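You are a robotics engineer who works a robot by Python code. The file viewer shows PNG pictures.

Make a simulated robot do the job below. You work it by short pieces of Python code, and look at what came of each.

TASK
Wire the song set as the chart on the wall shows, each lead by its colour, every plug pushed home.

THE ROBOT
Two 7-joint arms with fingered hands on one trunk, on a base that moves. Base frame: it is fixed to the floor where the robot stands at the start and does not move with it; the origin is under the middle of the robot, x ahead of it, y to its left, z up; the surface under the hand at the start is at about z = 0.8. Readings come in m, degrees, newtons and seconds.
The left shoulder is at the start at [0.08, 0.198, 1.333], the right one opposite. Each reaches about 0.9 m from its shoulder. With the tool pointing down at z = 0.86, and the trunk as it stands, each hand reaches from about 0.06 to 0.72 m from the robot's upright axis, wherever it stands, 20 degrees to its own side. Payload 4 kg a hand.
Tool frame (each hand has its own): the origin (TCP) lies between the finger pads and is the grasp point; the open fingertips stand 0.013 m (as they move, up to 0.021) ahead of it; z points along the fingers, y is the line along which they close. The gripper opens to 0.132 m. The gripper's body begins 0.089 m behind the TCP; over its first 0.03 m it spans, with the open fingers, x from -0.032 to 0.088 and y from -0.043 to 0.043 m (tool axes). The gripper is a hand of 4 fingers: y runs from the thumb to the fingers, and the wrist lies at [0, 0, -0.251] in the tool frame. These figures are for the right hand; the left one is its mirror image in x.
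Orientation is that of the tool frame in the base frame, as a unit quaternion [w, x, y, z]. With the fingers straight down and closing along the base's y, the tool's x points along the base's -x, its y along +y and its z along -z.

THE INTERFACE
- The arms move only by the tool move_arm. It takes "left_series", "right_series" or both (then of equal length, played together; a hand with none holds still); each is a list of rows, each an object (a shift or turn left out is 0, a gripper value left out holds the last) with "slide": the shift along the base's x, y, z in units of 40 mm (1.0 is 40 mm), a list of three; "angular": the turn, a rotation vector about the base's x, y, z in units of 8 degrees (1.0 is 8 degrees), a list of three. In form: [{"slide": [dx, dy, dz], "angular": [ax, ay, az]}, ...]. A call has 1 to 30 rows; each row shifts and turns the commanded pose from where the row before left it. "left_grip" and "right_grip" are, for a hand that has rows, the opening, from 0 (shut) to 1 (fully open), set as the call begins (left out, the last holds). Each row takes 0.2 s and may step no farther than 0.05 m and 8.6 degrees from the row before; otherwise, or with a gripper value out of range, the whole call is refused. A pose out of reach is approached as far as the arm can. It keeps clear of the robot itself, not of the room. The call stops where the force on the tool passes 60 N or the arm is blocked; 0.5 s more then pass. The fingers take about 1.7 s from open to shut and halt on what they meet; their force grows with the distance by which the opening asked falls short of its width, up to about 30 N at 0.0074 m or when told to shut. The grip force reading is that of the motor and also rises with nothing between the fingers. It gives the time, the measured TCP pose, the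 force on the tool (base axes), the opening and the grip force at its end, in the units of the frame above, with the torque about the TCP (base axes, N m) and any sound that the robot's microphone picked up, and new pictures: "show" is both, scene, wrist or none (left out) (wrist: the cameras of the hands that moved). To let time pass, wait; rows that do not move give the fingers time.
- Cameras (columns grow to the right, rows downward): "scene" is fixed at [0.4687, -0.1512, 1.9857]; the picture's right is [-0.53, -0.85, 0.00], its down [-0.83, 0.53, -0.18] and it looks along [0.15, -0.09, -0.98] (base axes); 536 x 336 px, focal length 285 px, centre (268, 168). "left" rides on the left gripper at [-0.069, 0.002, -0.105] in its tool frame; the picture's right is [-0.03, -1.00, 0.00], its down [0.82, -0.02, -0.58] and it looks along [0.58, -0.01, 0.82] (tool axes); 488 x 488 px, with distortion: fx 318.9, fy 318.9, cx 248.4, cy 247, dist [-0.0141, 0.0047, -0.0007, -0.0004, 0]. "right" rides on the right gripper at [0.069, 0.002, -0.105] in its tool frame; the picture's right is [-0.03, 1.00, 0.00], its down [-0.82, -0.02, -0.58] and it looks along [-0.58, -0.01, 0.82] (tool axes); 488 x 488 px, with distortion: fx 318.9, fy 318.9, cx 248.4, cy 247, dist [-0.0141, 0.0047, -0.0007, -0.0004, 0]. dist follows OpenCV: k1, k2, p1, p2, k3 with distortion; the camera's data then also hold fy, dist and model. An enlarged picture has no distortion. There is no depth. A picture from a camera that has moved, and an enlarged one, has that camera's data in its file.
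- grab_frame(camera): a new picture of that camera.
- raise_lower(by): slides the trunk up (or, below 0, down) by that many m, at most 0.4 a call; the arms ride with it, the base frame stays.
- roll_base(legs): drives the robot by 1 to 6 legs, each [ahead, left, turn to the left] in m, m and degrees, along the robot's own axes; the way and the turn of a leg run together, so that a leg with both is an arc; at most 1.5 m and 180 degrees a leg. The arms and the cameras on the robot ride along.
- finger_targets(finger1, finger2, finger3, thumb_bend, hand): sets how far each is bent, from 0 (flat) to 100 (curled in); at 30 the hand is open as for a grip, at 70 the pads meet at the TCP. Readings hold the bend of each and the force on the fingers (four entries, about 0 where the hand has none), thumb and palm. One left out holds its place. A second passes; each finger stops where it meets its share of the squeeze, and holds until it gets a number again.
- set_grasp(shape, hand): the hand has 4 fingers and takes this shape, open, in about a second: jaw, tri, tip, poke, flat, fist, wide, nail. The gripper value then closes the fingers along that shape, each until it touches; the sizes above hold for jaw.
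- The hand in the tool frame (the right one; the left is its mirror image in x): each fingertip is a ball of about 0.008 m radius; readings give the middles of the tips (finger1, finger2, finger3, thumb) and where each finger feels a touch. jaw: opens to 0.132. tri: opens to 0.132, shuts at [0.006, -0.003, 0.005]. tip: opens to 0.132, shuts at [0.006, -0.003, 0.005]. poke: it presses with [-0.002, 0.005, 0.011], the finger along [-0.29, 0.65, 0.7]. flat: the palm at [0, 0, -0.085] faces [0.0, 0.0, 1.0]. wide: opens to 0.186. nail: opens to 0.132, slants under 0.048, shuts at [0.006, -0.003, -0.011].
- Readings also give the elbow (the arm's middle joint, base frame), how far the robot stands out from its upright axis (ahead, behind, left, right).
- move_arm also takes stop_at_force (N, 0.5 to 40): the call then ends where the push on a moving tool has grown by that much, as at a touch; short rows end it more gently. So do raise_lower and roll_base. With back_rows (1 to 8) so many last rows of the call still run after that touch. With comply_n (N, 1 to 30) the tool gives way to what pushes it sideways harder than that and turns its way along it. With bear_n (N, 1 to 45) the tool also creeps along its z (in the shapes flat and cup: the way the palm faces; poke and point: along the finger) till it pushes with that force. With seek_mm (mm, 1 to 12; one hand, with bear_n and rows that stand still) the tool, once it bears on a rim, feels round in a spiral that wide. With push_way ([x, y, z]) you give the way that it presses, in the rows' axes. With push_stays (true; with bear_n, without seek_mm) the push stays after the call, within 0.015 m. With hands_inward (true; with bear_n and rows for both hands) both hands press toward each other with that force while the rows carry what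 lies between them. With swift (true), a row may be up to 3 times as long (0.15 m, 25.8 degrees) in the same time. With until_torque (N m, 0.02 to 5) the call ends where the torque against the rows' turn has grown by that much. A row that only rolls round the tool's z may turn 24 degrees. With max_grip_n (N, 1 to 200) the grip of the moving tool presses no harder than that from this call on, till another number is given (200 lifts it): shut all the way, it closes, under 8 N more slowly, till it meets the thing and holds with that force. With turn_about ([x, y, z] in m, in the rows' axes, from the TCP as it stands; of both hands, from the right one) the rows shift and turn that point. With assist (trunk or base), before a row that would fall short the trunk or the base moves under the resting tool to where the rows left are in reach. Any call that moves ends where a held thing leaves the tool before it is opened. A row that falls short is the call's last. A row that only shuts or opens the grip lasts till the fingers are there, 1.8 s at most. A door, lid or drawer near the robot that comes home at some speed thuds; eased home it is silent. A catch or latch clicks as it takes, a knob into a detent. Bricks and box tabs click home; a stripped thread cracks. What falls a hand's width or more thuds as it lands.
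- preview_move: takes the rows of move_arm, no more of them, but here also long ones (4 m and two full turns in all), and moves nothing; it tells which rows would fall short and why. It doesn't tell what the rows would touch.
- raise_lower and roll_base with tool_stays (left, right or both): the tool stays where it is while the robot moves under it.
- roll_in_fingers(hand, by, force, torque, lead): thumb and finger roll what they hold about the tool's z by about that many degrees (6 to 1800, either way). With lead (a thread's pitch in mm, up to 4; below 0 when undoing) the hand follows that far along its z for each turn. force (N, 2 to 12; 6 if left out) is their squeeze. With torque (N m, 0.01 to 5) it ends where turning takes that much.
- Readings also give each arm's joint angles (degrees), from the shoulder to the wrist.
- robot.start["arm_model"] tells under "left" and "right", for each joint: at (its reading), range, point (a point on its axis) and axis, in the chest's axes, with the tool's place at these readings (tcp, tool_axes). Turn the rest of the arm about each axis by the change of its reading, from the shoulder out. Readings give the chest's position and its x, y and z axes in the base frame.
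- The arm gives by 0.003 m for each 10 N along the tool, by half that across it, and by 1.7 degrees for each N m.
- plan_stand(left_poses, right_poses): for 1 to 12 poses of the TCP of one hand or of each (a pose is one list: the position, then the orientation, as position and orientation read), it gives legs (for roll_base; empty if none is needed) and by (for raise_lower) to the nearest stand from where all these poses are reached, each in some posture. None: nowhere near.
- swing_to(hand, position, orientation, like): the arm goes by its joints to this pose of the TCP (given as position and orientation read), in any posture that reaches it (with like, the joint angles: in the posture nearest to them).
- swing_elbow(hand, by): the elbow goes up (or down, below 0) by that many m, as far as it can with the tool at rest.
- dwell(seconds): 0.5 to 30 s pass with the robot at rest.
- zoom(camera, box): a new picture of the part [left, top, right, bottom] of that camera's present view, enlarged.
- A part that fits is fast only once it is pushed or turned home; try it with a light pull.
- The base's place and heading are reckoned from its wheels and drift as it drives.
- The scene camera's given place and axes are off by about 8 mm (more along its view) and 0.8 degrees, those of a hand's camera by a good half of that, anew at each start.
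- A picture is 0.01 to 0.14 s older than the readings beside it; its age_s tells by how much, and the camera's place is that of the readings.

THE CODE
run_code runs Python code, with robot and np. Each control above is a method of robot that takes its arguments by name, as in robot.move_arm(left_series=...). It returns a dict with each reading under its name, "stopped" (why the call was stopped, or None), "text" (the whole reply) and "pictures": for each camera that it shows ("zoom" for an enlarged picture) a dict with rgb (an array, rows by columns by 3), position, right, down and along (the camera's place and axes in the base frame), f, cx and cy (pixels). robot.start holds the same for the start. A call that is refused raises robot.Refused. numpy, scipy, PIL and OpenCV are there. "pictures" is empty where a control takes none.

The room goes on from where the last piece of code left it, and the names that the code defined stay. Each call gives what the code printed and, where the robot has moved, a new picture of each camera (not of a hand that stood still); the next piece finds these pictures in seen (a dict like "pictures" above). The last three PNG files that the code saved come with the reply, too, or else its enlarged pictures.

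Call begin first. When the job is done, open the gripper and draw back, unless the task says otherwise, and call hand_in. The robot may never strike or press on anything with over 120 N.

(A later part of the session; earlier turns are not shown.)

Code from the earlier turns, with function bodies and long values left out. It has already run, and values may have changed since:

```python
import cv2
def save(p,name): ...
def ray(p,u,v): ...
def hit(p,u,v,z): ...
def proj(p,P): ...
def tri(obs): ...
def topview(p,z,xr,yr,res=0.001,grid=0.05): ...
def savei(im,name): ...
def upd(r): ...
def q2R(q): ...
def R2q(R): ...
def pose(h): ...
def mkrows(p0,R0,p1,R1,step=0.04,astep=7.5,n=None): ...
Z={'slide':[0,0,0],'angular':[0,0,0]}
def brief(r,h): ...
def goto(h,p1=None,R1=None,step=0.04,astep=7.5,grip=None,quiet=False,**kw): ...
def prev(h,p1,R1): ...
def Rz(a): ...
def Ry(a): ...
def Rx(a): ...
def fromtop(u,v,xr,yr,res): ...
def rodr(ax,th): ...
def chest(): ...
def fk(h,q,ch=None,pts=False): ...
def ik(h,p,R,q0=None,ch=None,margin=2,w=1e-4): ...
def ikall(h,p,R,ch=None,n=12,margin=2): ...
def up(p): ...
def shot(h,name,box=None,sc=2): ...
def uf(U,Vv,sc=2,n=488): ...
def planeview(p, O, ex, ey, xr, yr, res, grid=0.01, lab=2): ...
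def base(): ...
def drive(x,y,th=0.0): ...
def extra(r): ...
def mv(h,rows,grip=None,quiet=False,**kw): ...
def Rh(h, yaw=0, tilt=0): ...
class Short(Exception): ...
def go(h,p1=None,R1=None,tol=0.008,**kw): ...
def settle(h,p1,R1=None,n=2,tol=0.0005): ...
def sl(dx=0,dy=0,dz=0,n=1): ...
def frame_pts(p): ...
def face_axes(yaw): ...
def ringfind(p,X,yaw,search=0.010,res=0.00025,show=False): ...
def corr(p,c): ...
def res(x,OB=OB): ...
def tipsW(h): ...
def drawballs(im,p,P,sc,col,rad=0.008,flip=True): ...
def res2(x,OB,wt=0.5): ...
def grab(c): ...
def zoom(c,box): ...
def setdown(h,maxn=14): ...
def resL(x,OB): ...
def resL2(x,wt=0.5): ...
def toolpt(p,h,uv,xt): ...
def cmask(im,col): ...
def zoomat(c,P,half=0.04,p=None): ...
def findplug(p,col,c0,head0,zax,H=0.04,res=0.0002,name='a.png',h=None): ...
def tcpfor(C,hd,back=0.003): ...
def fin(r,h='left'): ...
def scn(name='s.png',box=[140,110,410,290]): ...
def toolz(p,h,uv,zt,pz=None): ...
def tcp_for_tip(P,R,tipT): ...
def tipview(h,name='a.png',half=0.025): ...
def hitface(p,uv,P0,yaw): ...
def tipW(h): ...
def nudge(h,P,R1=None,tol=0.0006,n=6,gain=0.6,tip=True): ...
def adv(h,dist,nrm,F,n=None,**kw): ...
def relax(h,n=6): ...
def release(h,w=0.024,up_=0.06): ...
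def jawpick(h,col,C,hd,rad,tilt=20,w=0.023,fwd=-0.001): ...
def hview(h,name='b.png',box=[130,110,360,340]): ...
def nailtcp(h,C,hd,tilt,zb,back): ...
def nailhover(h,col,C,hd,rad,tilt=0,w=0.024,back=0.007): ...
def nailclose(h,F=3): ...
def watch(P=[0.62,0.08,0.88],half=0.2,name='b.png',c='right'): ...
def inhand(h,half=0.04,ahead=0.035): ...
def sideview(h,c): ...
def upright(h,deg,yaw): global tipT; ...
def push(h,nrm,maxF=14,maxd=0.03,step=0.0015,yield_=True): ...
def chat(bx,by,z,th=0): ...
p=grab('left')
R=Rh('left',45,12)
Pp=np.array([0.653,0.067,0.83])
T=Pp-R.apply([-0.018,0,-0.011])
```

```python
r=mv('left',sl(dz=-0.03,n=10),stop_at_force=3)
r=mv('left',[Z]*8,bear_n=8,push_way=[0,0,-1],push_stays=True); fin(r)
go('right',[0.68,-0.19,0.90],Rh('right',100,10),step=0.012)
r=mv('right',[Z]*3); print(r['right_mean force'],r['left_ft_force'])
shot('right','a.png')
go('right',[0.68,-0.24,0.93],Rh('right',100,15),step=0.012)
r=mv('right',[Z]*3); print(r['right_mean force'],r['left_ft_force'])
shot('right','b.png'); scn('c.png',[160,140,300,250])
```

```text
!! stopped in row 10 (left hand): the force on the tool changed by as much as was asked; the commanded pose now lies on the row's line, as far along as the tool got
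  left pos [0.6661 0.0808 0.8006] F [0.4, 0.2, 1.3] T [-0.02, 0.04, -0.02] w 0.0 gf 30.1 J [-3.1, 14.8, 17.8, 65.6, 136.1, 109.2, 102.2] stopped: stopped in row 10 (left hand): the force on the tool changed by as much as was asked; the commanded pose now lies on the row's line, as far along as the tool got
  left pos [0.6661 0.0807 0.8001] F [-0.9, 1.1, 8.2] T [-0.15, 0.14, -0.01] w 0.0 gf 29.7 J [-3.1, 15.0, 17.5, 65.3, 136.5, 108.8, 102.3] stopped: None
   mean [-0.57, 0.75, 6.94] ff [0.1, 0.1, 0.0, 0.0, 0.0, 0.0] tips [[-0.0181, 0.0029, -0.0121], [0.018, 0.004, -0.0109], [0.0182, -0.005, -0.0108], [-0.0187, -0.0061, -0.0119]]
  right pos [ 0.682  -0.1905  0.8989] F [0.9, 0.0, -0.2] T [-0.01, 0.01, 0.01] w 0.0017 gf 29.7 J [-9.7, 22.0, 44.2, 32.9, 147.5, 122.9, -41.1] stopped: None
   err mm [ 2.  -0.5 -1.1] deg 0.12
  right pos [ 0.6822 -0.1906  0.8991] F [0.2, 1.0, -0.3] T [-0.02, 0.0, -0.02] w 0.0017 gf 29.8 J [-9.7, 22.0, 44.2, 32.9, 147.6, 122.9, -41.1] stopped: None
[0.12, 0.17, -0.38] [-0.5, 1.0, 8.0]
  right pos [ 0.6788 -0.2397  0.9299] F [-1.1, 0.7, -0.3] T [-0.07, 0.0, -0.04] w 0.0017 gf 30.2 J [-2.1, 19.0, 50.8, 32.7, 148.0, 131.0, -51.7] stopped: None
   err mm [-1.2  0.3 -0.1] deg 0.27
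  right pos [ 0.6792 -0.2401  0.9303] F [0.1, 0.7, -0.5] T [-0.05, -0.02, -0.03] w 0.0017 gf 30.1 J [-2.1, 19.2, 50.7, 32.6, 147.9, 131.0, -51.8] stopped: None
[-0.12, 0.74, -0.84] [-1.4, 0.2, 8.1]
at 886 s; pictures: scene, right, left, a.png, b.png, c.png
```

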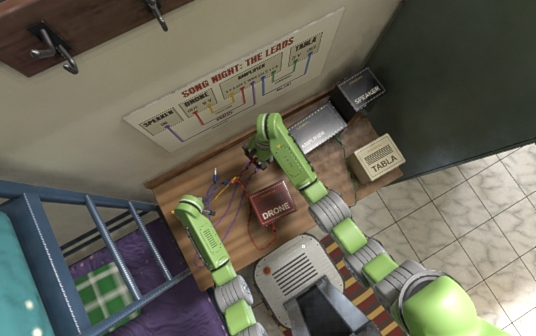

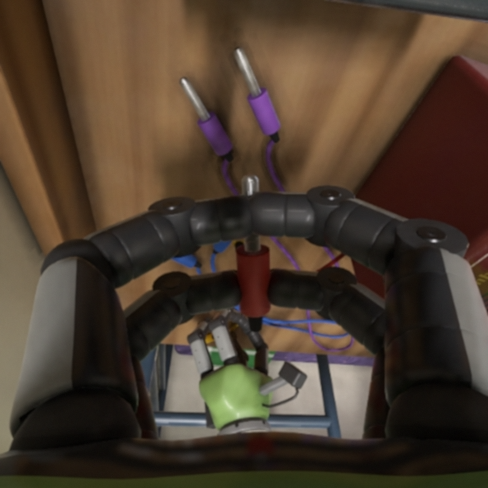

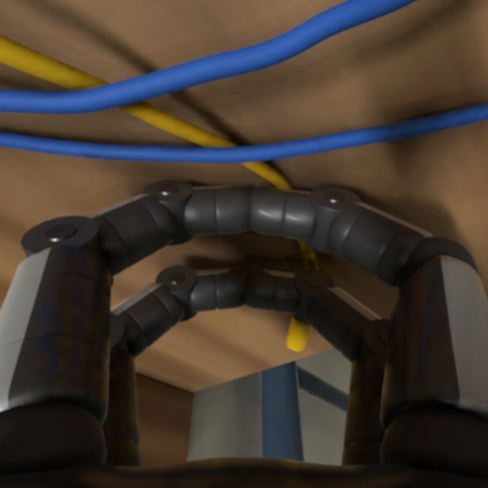

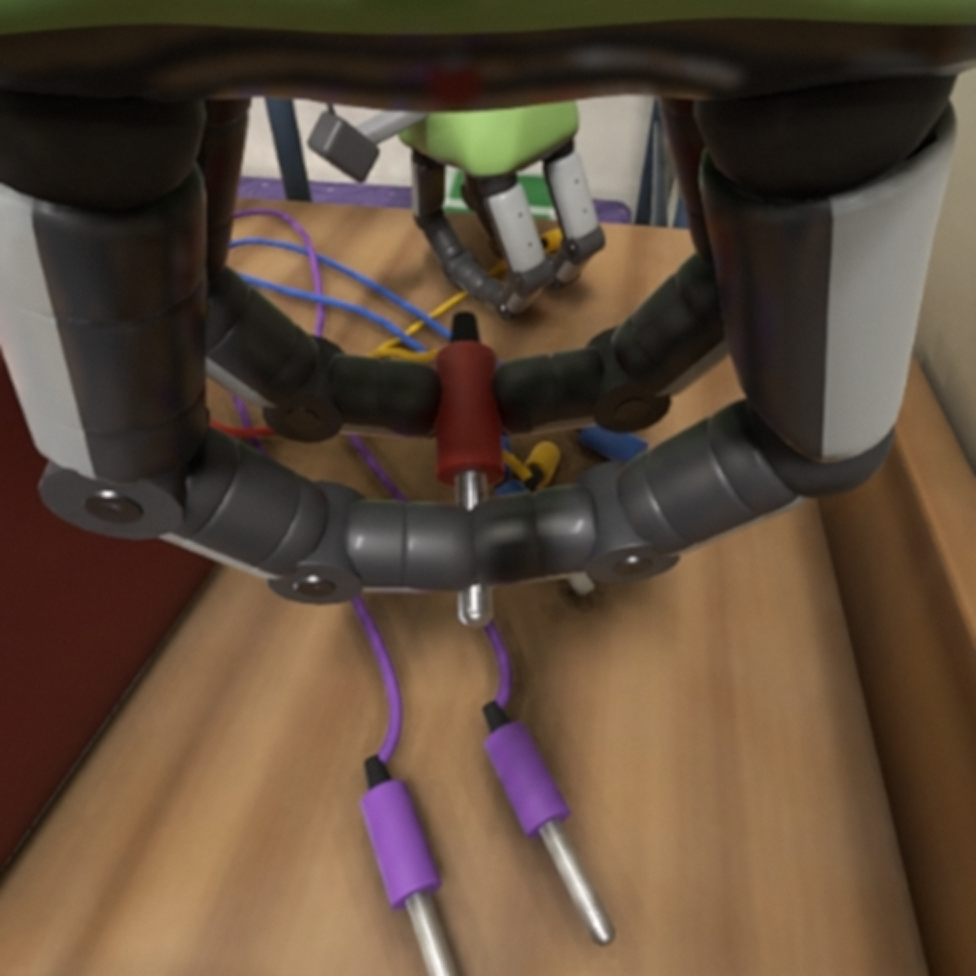

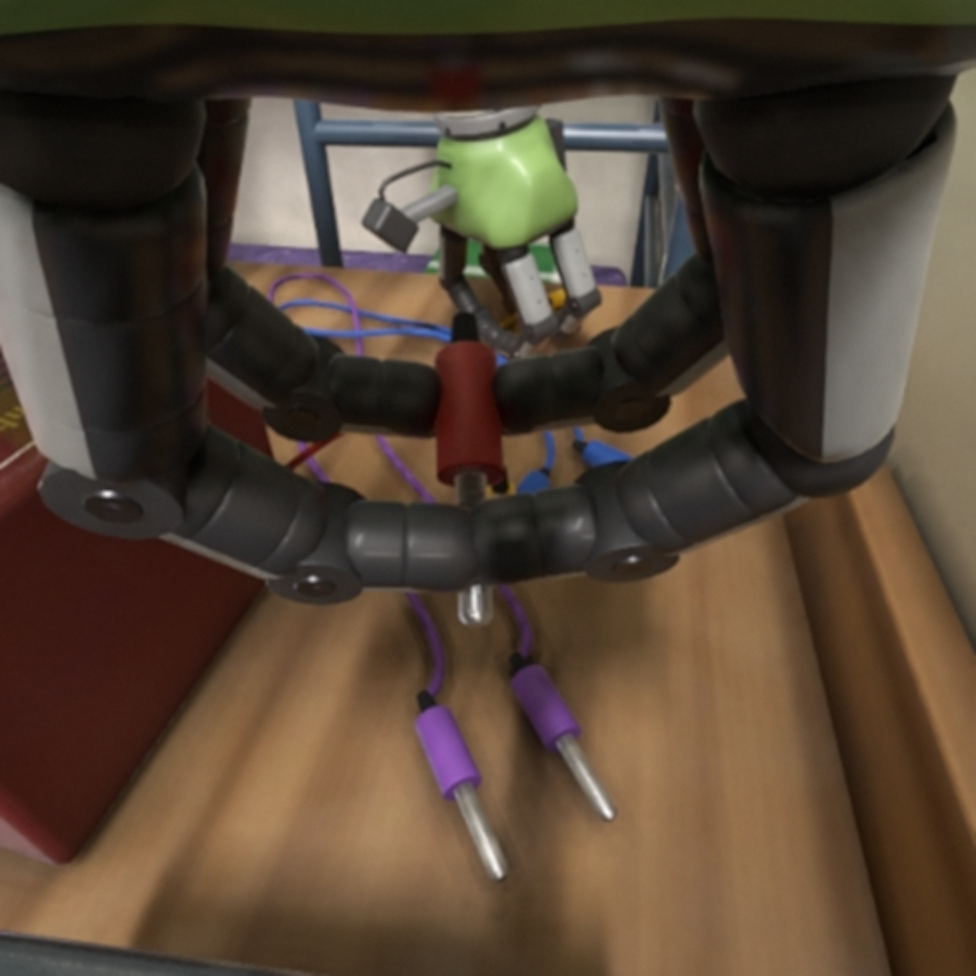

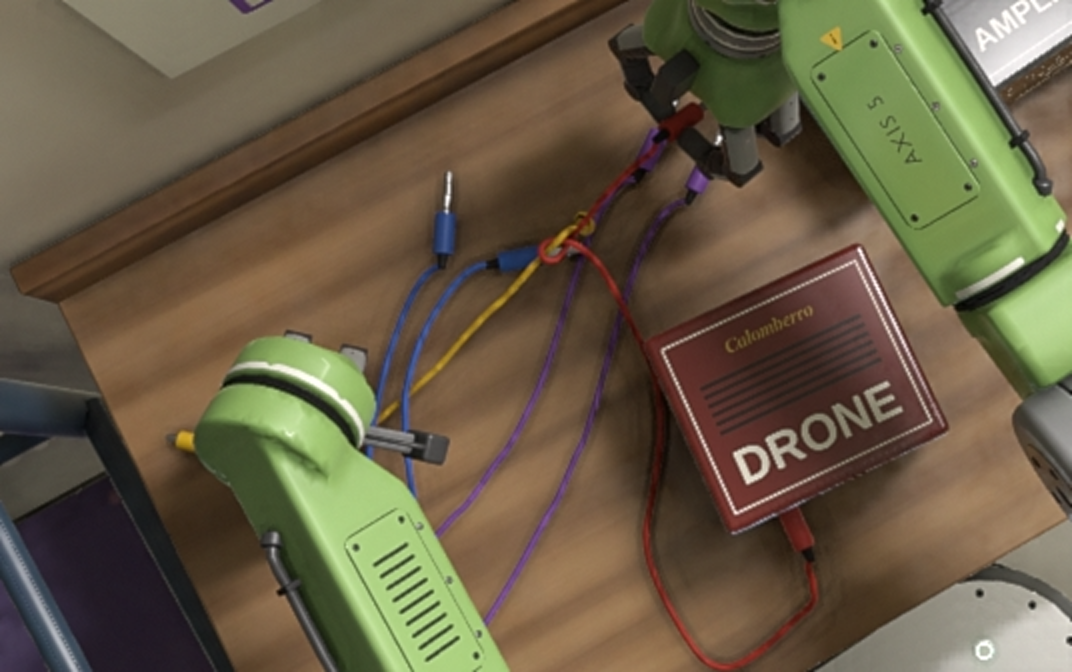

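```python
def ringview(name,box=[205,155,265,205]):
    z=zoom('scene',box); savei(cv2.resize(z['rgb'],None,fx=2,fy=2,interpolation=cv2.INTER_CUBIC),name)
for i in range(6):
    r=mv('right',sl(0,-0.008,0.002)+[Z]*3,quiet=True); F=np.array(r['right_mean force']); print(r['right_position'],F,r['left_ft_force'])
    if i==1: ringview('a.png')
    if i==3: ringview('b.png')
    if np.linalg.norm(F)>4: break
ringview('c.png')
```

```text
[0.6799, -0.2467, 0.9315] [-0.3   0.93 -1.27] [-0.5, 0.2, 7.7]
[0.6789, -0.2564, 0.9344] [-0.26  1.5  -1.21] [-0.7, 0.8, 7.6]
[0.6792, -0.2637, 0.937] [-0.11  0.97 -0.77] [-0.4, 0.6, 6.7]
[0.6782, -0.272, 0.939] [-0.32  1.51 -0.99] [-0.2, 0.3, 8.0]
[0.6792, -0.2806, 0.9392] [-0.32  2.71 -1.53] [-0.7, -0.5, 7.5]
[0.6799, -0.2871, 0.9418] [-0.09  2.67 -1.65] [-2.5, -1.4, 8.4]
at 899 s; pictures: scene, right, a.png, b.png, c.png
```

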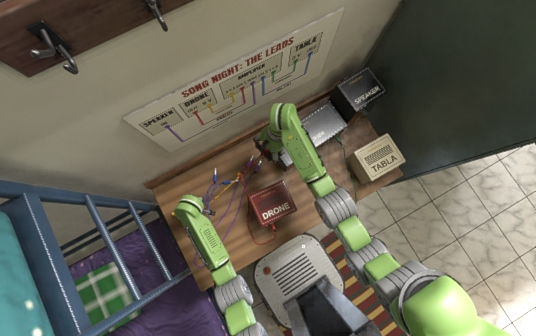

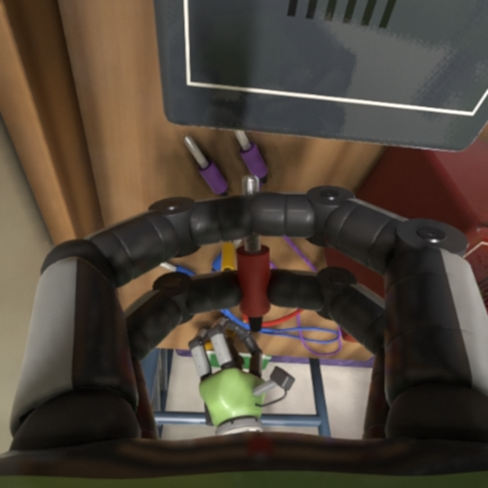

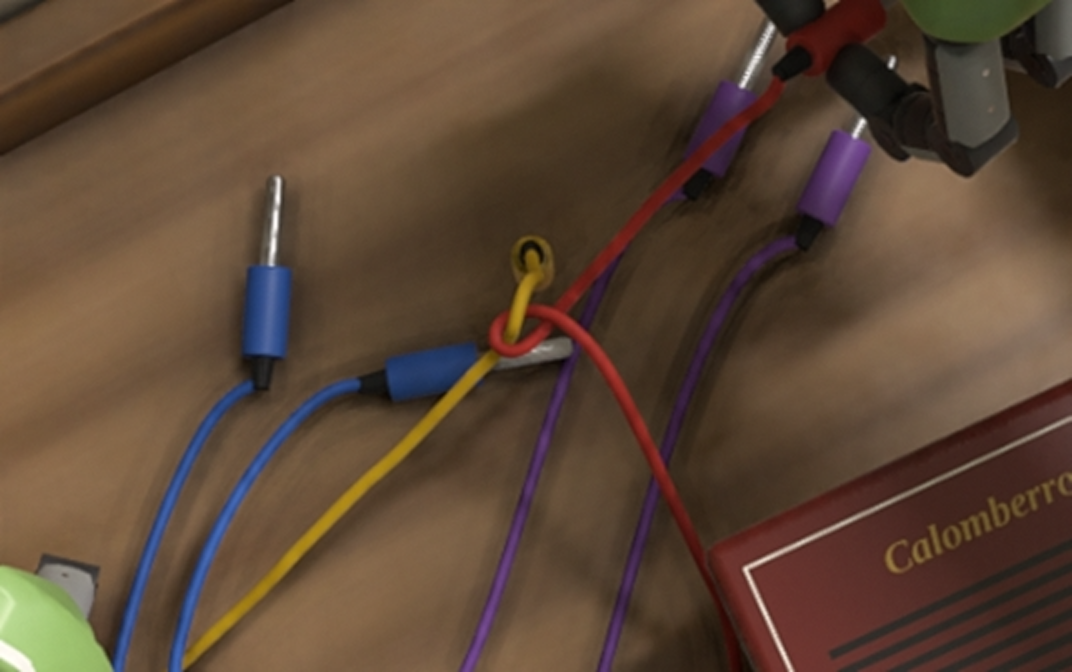

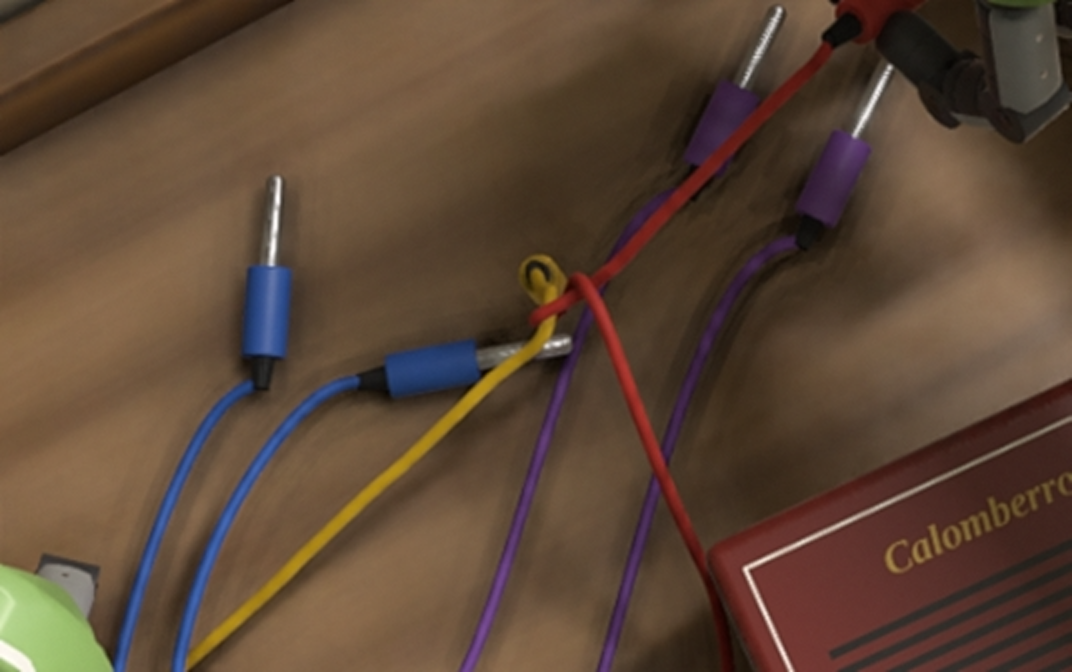

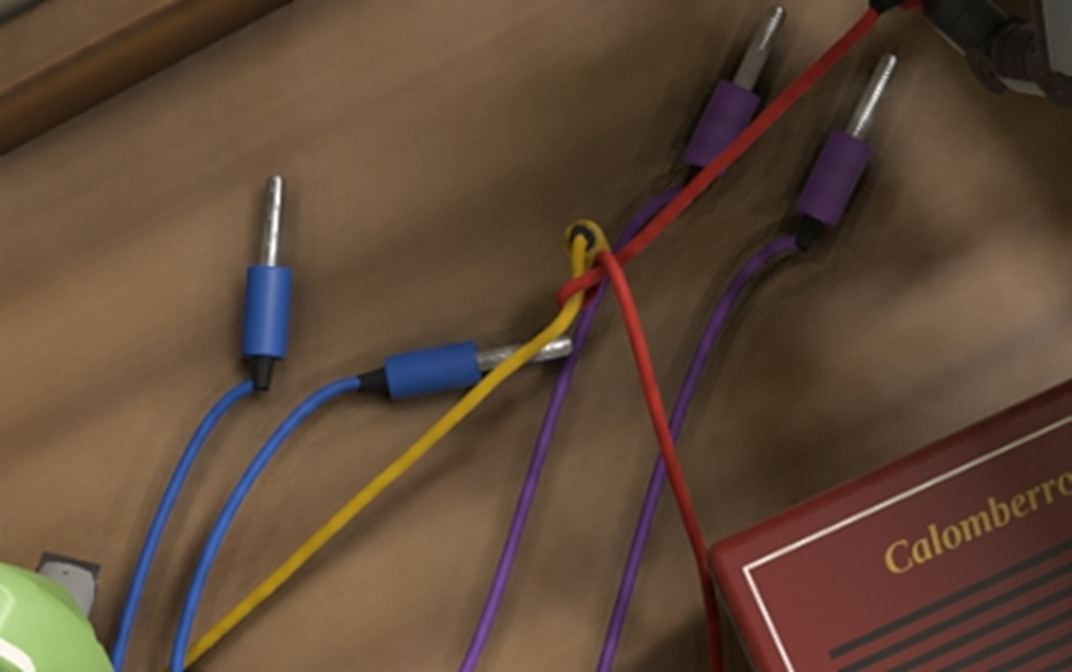

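```python
for i in range(6):
    r=mv('right',sl(0,-0.006,0.002)+[Z]*4,quiet=True); F=np.array(r['right_mean force']); print(r['right_position'],F,r['left_ft_force'],r['right_finger forces'])
    if i==2: ringview('a.png')
    if np.linalg.norm(F)>6 or np.linalg.norm(F)<0.8: break
ringview('b.png'); shot('left','c.png')
```

```text
[0.6786, -0.2935, 0.9454] [-0.29  2.38 -1.68] [-1.9, -0.1, 7.6] [0.0, 27.0, 27.2, 0.0, 0.0, 0.0]
[0.6786, -0.301, 0.9459] [-0.13  2.46 -1.58] [-0.7, -1.2, 7.8] [0.1, 27.0, 27.2, 0.1, 0.0, 0.0]
[0.6789, -0.3052, 0.9494] [-0.23  2.44 -1.37] [-1.0, -0.8, 8.4] [0.0, 27.0, 27.3, 0.0, 0.1, 0.0]
[0.6786, -0.3111, 0.9515] [-0.25  2.75 -1.71] [-2.0, -1.3, 8.5] [0.0, 27.1, 27.4, 0.0, 0.0, 0.0]
[0.6801, -0.3174, 0.9522] [-0.43  3.1  -1.51] [-1.6, -0.3, 8.1] [0.0, 27.1, 27.5, 0.0, 0.1, 0.0]
[0.6798, -0.3232, 0.955] [-0.3   2.62 -1.84] [-1.2, -1.5, 8.3] [0.0, 27.2, 27.5, 0.0, 0.0, 0.0]
at 913 s; pictures: scene, right, a.png, b.png, c.png
```

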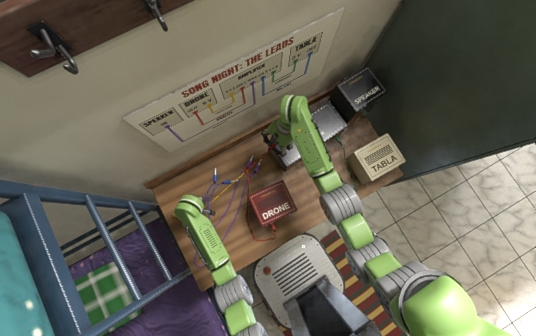

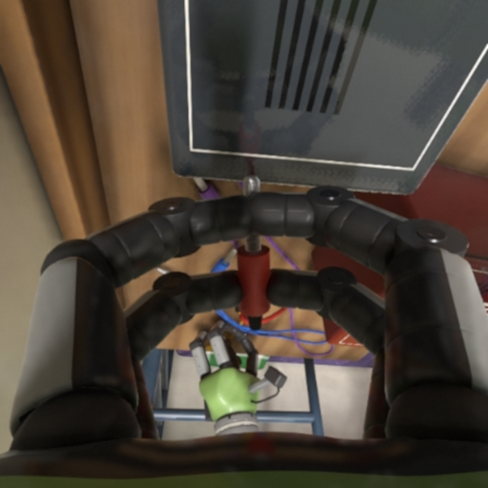

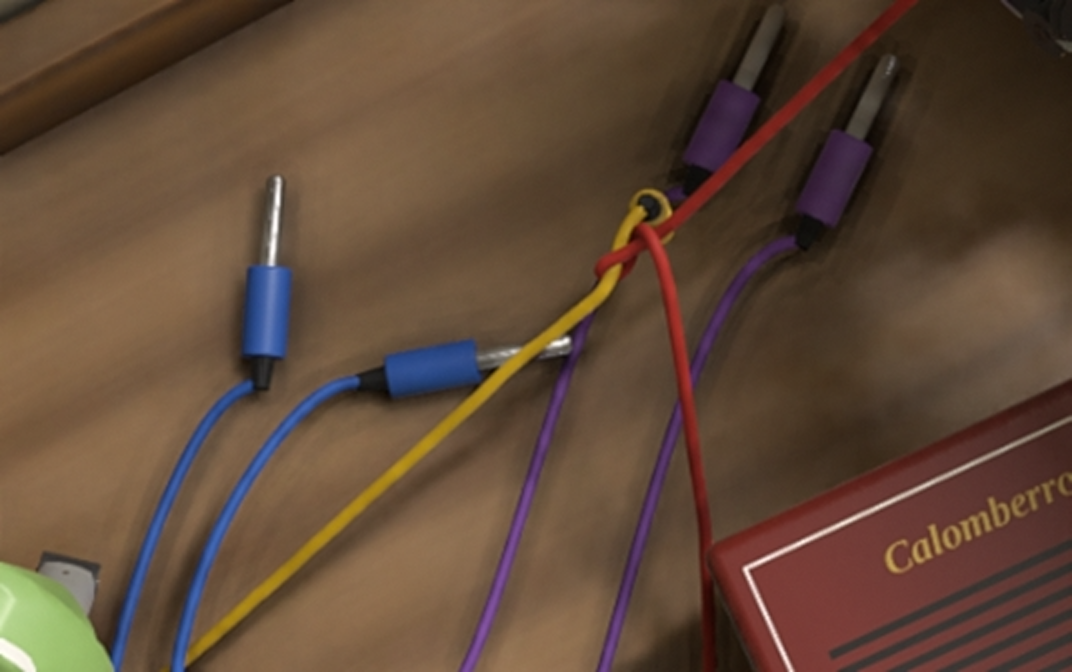

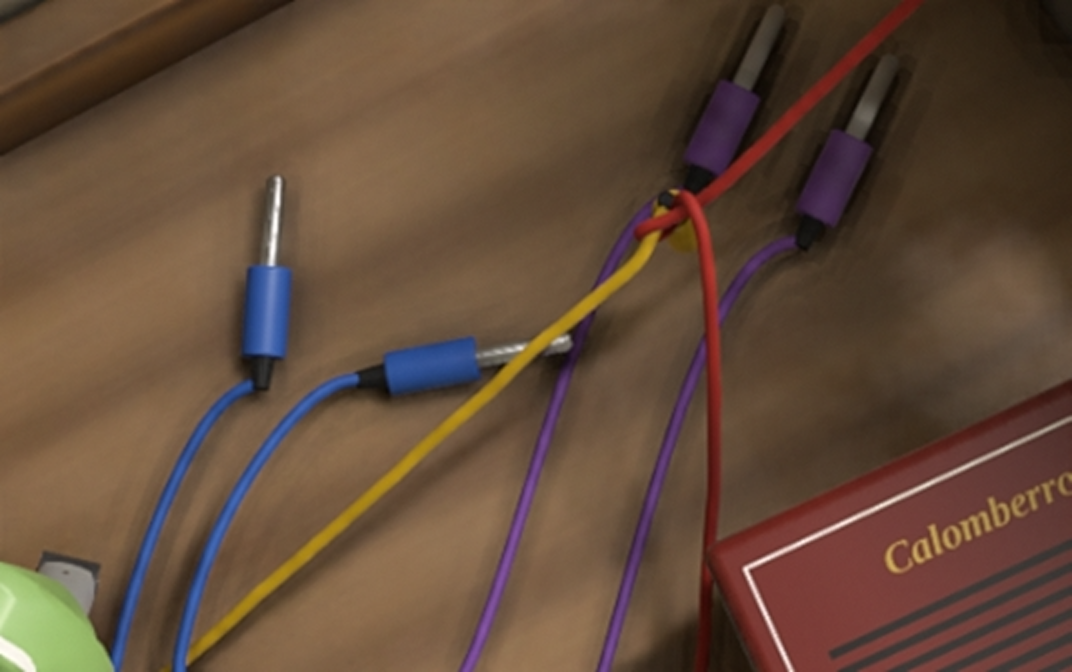

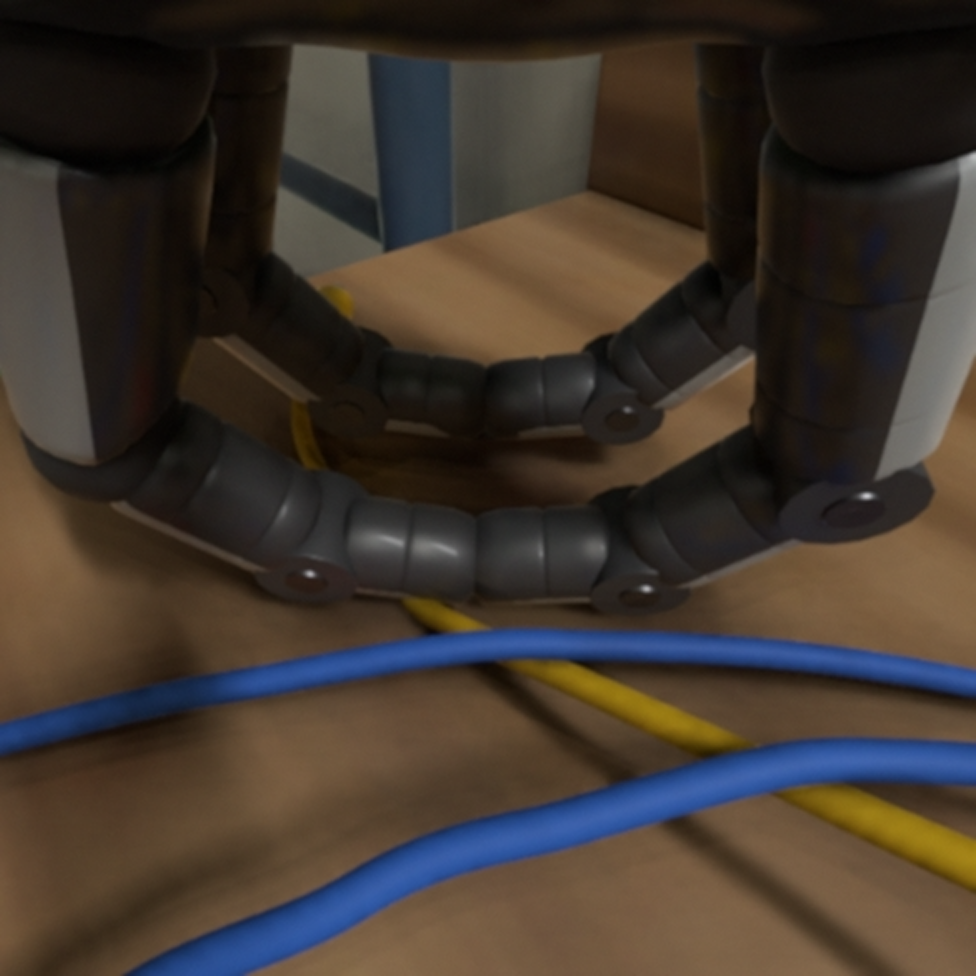

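```python
r=mv('left',[Z]*10,bear_n=20,push_way=[0,0,-1],push_stays=True); fin(r)
for i in range(6):
    r=mv('right',sl(0,-0.005,0.002)+[Z]*4,quiet=True); F=np.array(r['right_mean force']); print(r['right_position'],F,r['left_ft_force'],r['right_finger forces'])
    if i==2: ringview('a.png',[215,155,275,205])
    if np.linalg.norm(F)>7 or np.linalg.norm(F)<0.8: break
ringview('b.png',[215,155,275,205]); scn('c.png',[160,140,320,260])
```

```text
left pos [0.6683 0.0807 0.7997] F [-4.8, -0.2, 21.7] T [-0.41, 0.31, -0.09] w 0.0 gf 29.6 J [-2.9, 15.7, 17.0, 64.6, 137.3, 108.0, 102.6] stopped: None
   mean [-4.34, 0.01, 18.86] ff [0.0, 0.1, 0.1, 0.0, 0.1, 0.0] tips [[-0.0181, 0.0029, -0.0121], [0.018, 0.004, -0.0109], [0.0182, -0.005, -0.0108], [-0.0189, -0.0062, -0.0132]]
[0.6782, -0.3295, 0.9567] [-0.18  2.6  -1.6 ] [-5.3, 0.4, 21.0] [0.0, 27.1, 27.6, 0.1, 0.1, 0.0]
[0.6784, -0.3327, 0.9581] [-0.5   4.09 -2.3 ] [-5.2, -0.4, 21.4] [0.1, 26.9, 27.2, 0.0, 0.1, 0.0]
[0.6778, -0.3384, 0.9626] [ 0.11  4.51 -2.02] [-5.7, 0.3, 21.5] [0.1, 26.7, 27.1, 0.0, 0.0, 0.1]
[0.6791, -0.3417, 0.9634] [-0.57  4.99 -2.07] [-3.8, -0.7, 21.6] [0.0, 26.1, 27.1, 0.1, 0.0, 0.1]
[0.6787, -0.3477, 0.9645] [-0.56  4.68 -1.96] [-4.5, -1.1, 20.3] [0.0, 26.3, 27.4, 0.0, 0.0, 0.0]
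[0.678, -0.3534, 0.9665] [-0.86  5.59 -2.12] [-5.9, -1.8, 21.2] [0.1, 25.6, 27.1, 0.0, 0.0, 0.0]
at 930 s; pictures: scene, right, a.png, b.png, c.png
```

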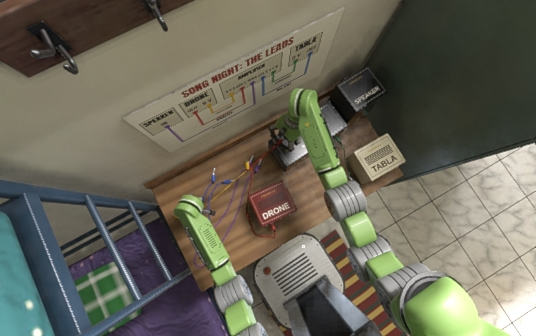

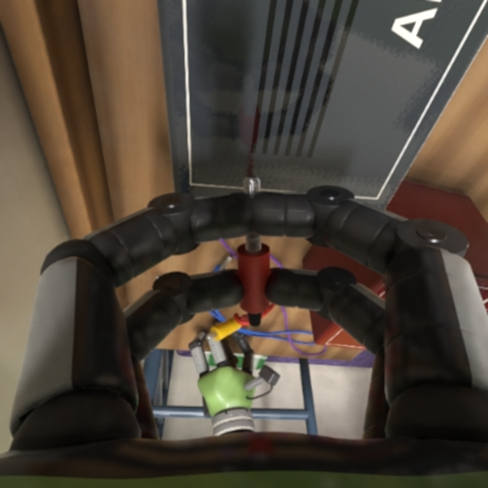

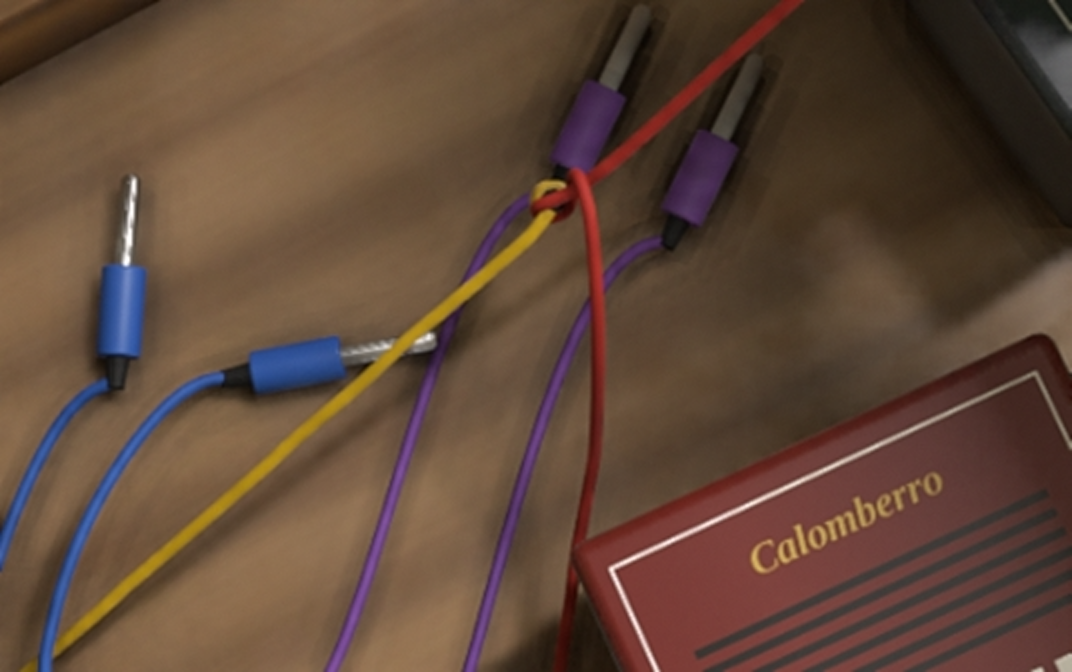

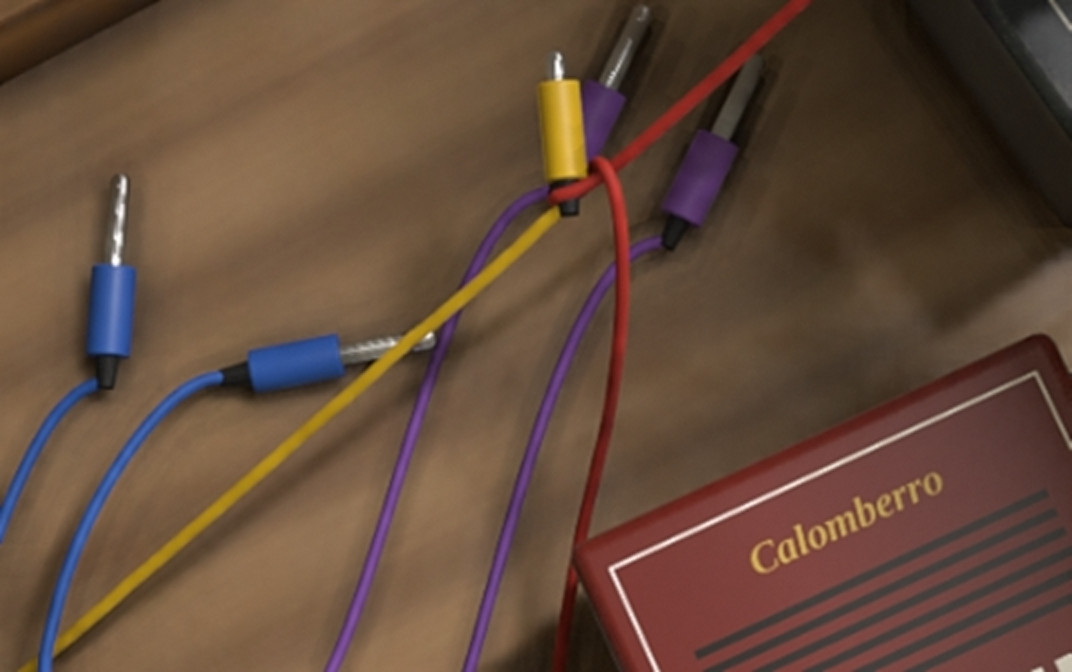

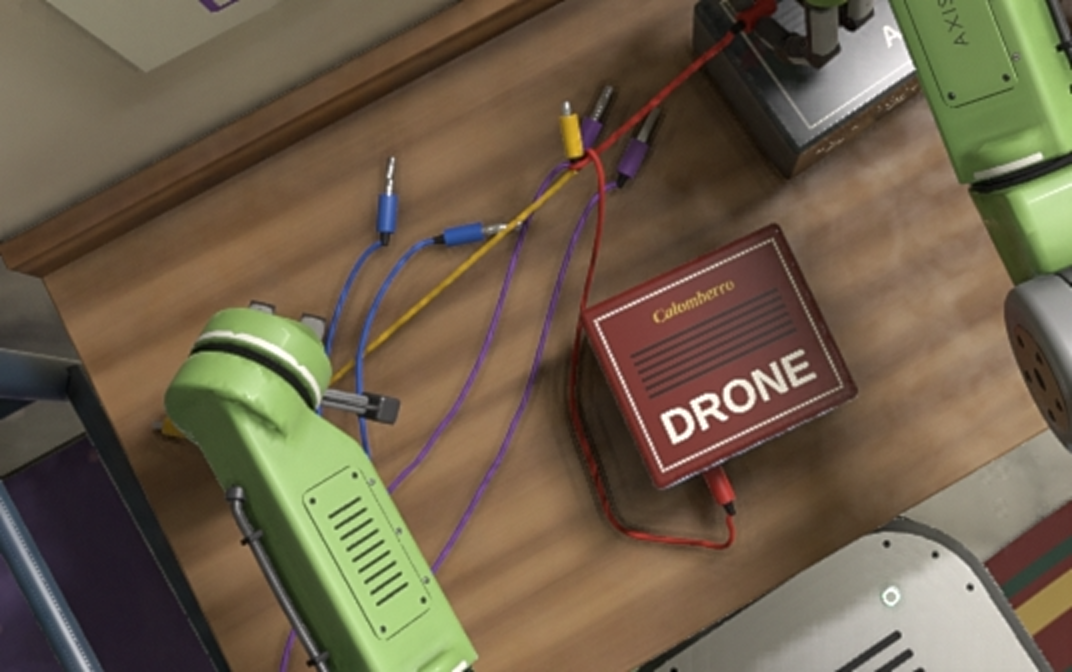

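```python
r=mv('right',sl(0,0.02,-0.004,n=3)+[Z]*3); print(r['right_mean force'])
r=mv('left',sl(dz=0.03,n=4)+[Z]*2); 
ringview('a.png',[215,155,275,205])
p,R=pose('left')
go('left',[p[0]-0.01,p[1]+0.01,0.90],None,tol=0.02,step=0.02)
go('left',[0.62,0.04,0.93],Rh('left',-70,25),tol=0.02,grip=1)
mv('left',[Z]*5,quiet=True)
watch([0.68,-0.19,0.89],0.06,'b.png','left'); shot('left','c.png')
```

```text
right pos [ 0.6807 -0.3331  0.9635] F [0.0, 0.3, -0.3] T [0.0, -0.01, -0.01] w 0.0012 gf 30.3 J [7.9, 21.6, 55.6, 26.8, 142.6, 138.4, -66.2] stopped: None
[0.01, 0.21, -0.59]
  left pos [0.6662 0.0805 0.8193] F [0.6, 0.9, 1.0] T [-0.01, -0.05, 0.04] w 0.0 gf 30.0 J [-3.2, 13.8, 20.1, 67.2, 133.9, 113.4, 99.7] stopped: None
  left pos [0.6563 0.0906 0.8994] F [0.5, 0.1, -0.6] T [-0.03, -0.02, 0.0] w 0.0 gf 29.5 J [-1.9, 9.3, 32.1, 72.2, 122.6, 132.3, 85.3] stopped: None
   err mm [ 0.1  0.1 -0.6] deg 0.17
  left pos [0.6203 0.0401 0.9308] F [-0.3, 0.3, 0.1] T [0.0, -0.01, 0.01] w 0.131 gf 0.0 J [9.3, -1.3, 45.2, 71.4, 153.1, 138.6, -32.4] stopped: None
   err mm [0.3 0.1 0.8] deg 0.31
at 948 s; pictures: scene, right, left, a.png, b.png, c.png
```

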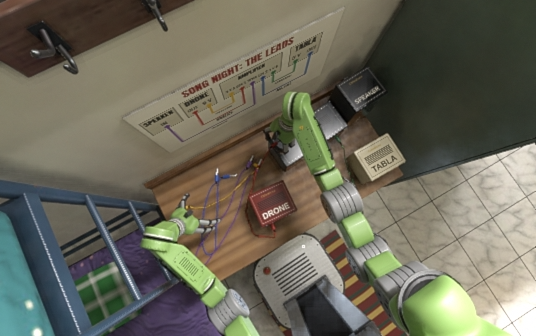

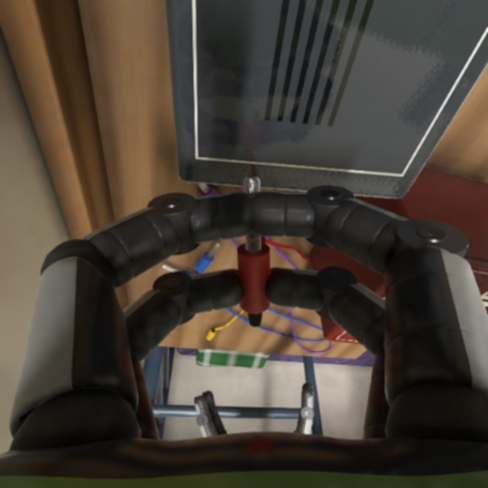

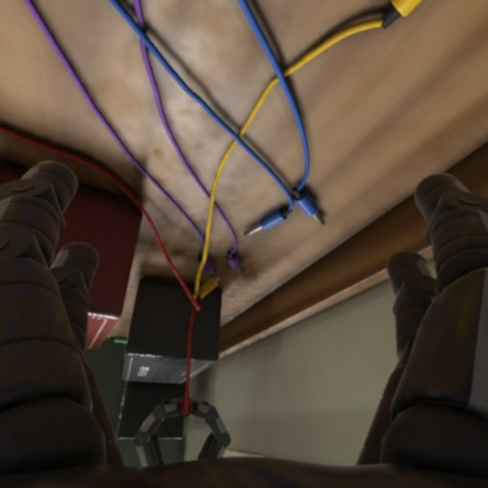

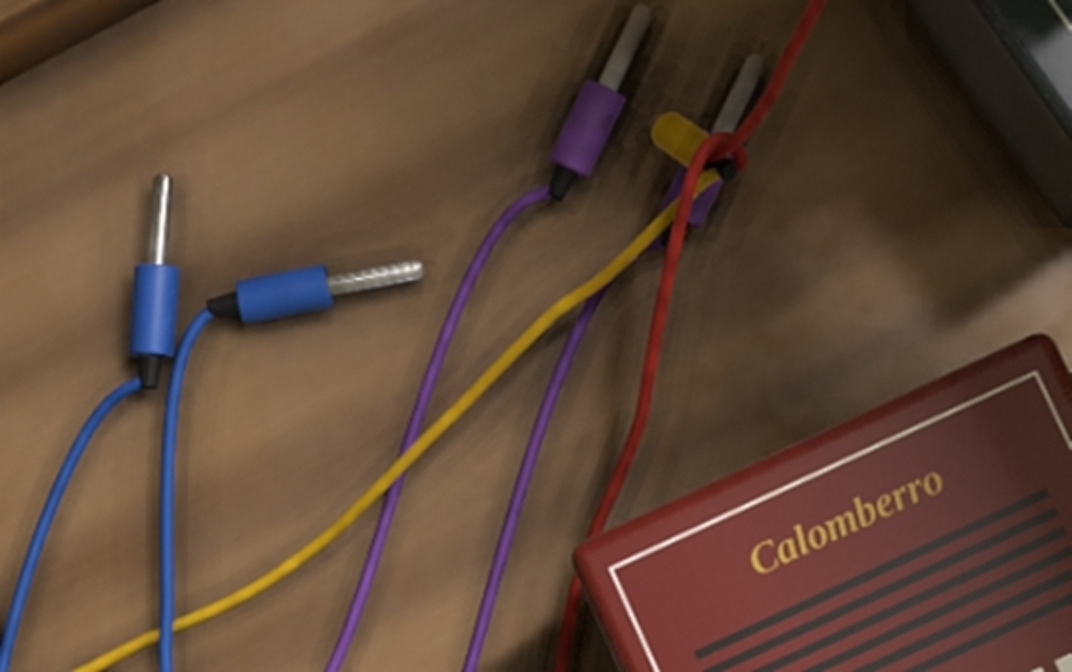

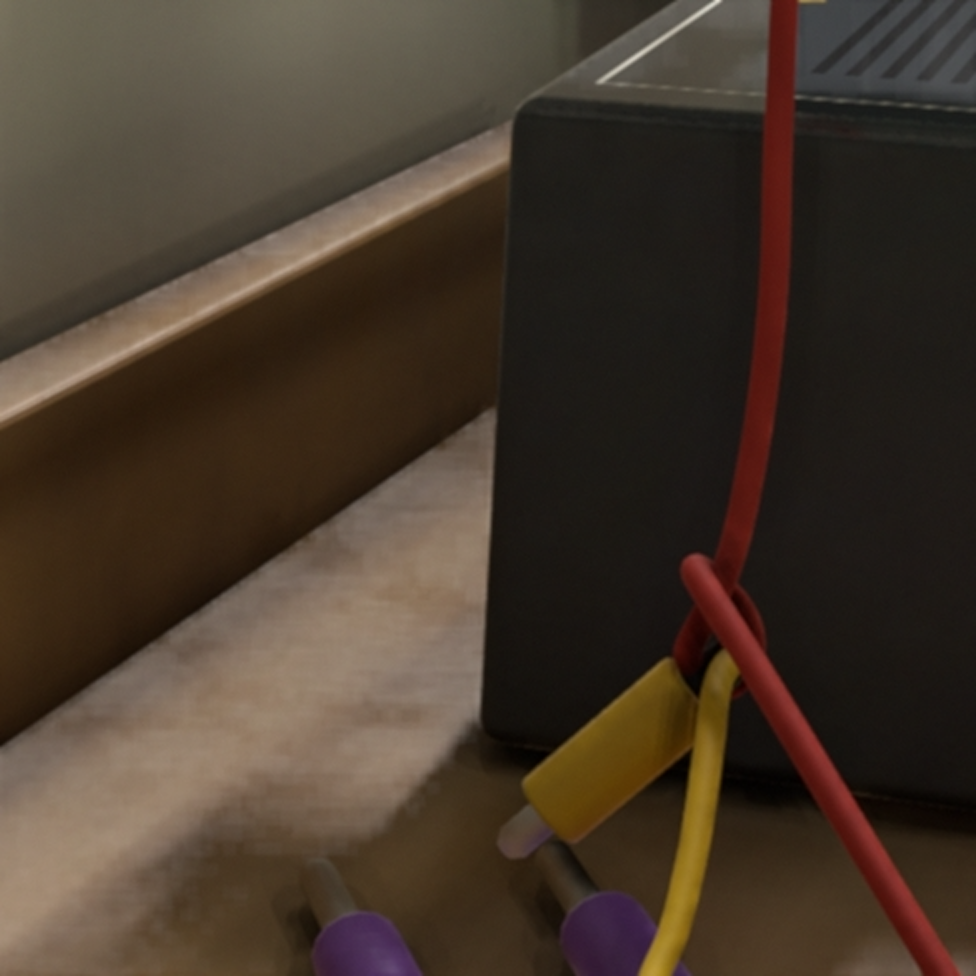

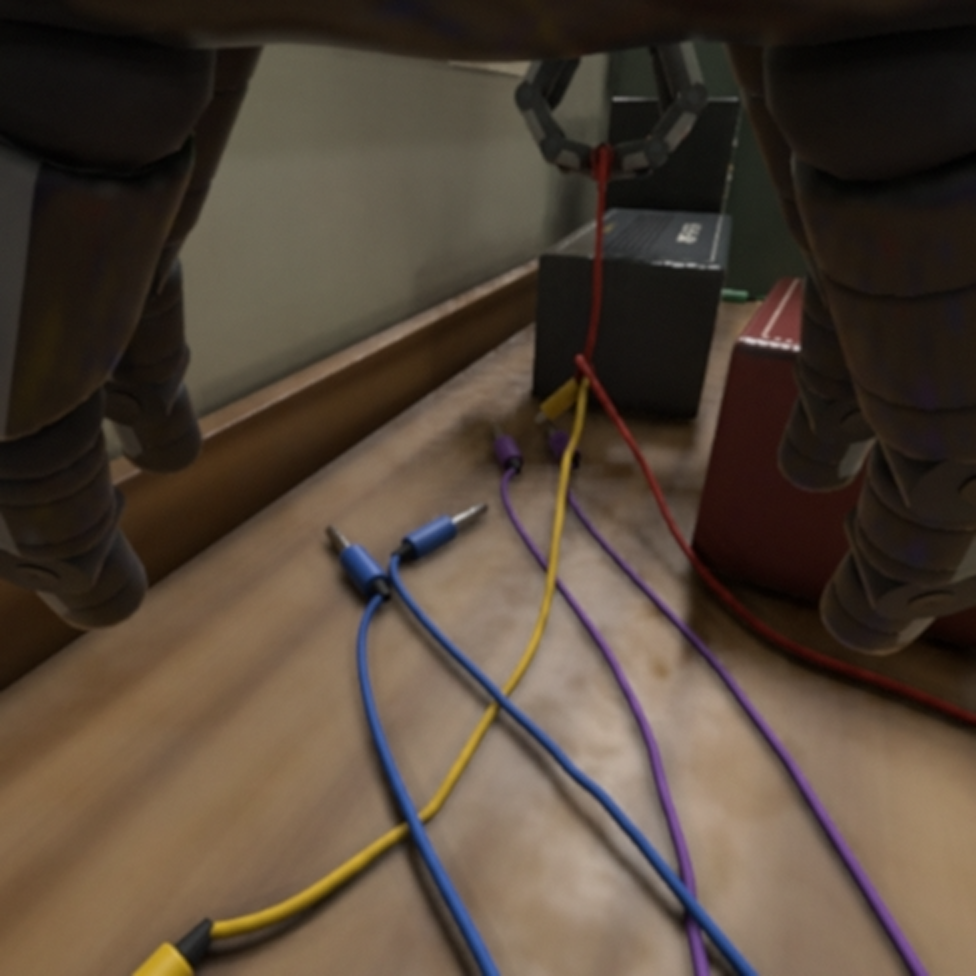

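```python
for i in range(16):
    r=mv('right',sl(0.001,-0.009,0.003)+[Z]*3,quiet=True); F=np.array(r['right_mean force']); print(r['right_position'],F,r['right_finger forces'])
    if i==7: watch([0.66,-0.26,0.90],0.09,'a.png','left')
    if np.linalg.norm(F)>3.5: break
watch([0.66,-0.26,0.90],0.09,'b.png','left'); scn('c.png',[160,120,340,260])
```

```text
[0.6808, -0.3415, 0.9677] [ 0.22  0.14 -0.25] [0.1, 26.8, 27.3, 0.0, 0.0, 0.1]
[0.6814, -0.3534, 0.9689] [-0.11  0.25 -0.64] [0.0, 26.9, 27.3, 0.0, 0.0, 0.0]
[0.6819, -0.3592, 0.9717] [-0.32 -0.22 -0.47] [0.0, 26.9, 27.4, 0.0, 0.1, 0.1]
[0.6833, -0.3698, 0.9743] [-0.2  -0.37 -0.24] [0.0, 26.9, 27.4, 0.1, 0.1, 0.1]
[0.6852, -0.3794, 0.9774] [ 0.12  0.17 -0.66] [0.1, 26.9, 27.4, 0.1, 0.0, 0.2]
[0.6856, -0.3869, 0.9814] [ 0.19  0.43 -0.52] [0.0, 27.0, 27.4, 0.0, 0.0, 0.0]
[0.6864, -0.3966, 0.984] [-0.14  0.03 -0.61] [0.0, 27.0, 27.5, 0.1, 0.0, 0.0]
[0.6874, -0.4045, 0.9864] [-0.19  0.45 -0.38] [0.0, 27.0, 27.5, 0.1, 0.1, 0.1]
[0.6888, -0.4158, 0.99] [-0.22  0.12 -0.38] [0.1, 27.0, 27.5, 0.0, 0.0, 0.0]
[0.6901, -0.4243, 0.9925] [-0.14  0.48 -0.75] [0.0, 27.1, 27.6, 0.0, 0.0, 0.0]
[0.6914, -0.4321, 0.9956] [-0.37  0.44 -0.98] [0.0, 27.1, 27.8, 0.0, 0.0, 0.1]
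[0.6914, -0.4412, 0.9986] [-0.18  0.64 -0.76] [0.0, 27.2, 28.0, 0.0, 0.0, 0.0]
[0.6936, -0.4509, 1.0015] [-0.67  1.53 -1.47] [0.0, 27.5, 28.0, 0.0, 0.0, 0.1]
[0.6944, -0.4588, 1.0056] [-0.54  0.94 -1.02] [0.0, 27.7, 28.2, 0.0, 0.0, 0.0]
[0.6935, -0.4686, 1.0074] [-0.5   1.13 -0.69] [0.0, 27.7, 28.4, 0.0, 0.0, 0.0]
[0.6963, -0.4764, 1.0109] [-0.53  2.08 -1.32] [0.1, 27.9, 28.2, 0.2, 0.0, 0.1]
at 975 s; pictures: scene, right, a.png, b.png, c.png
```

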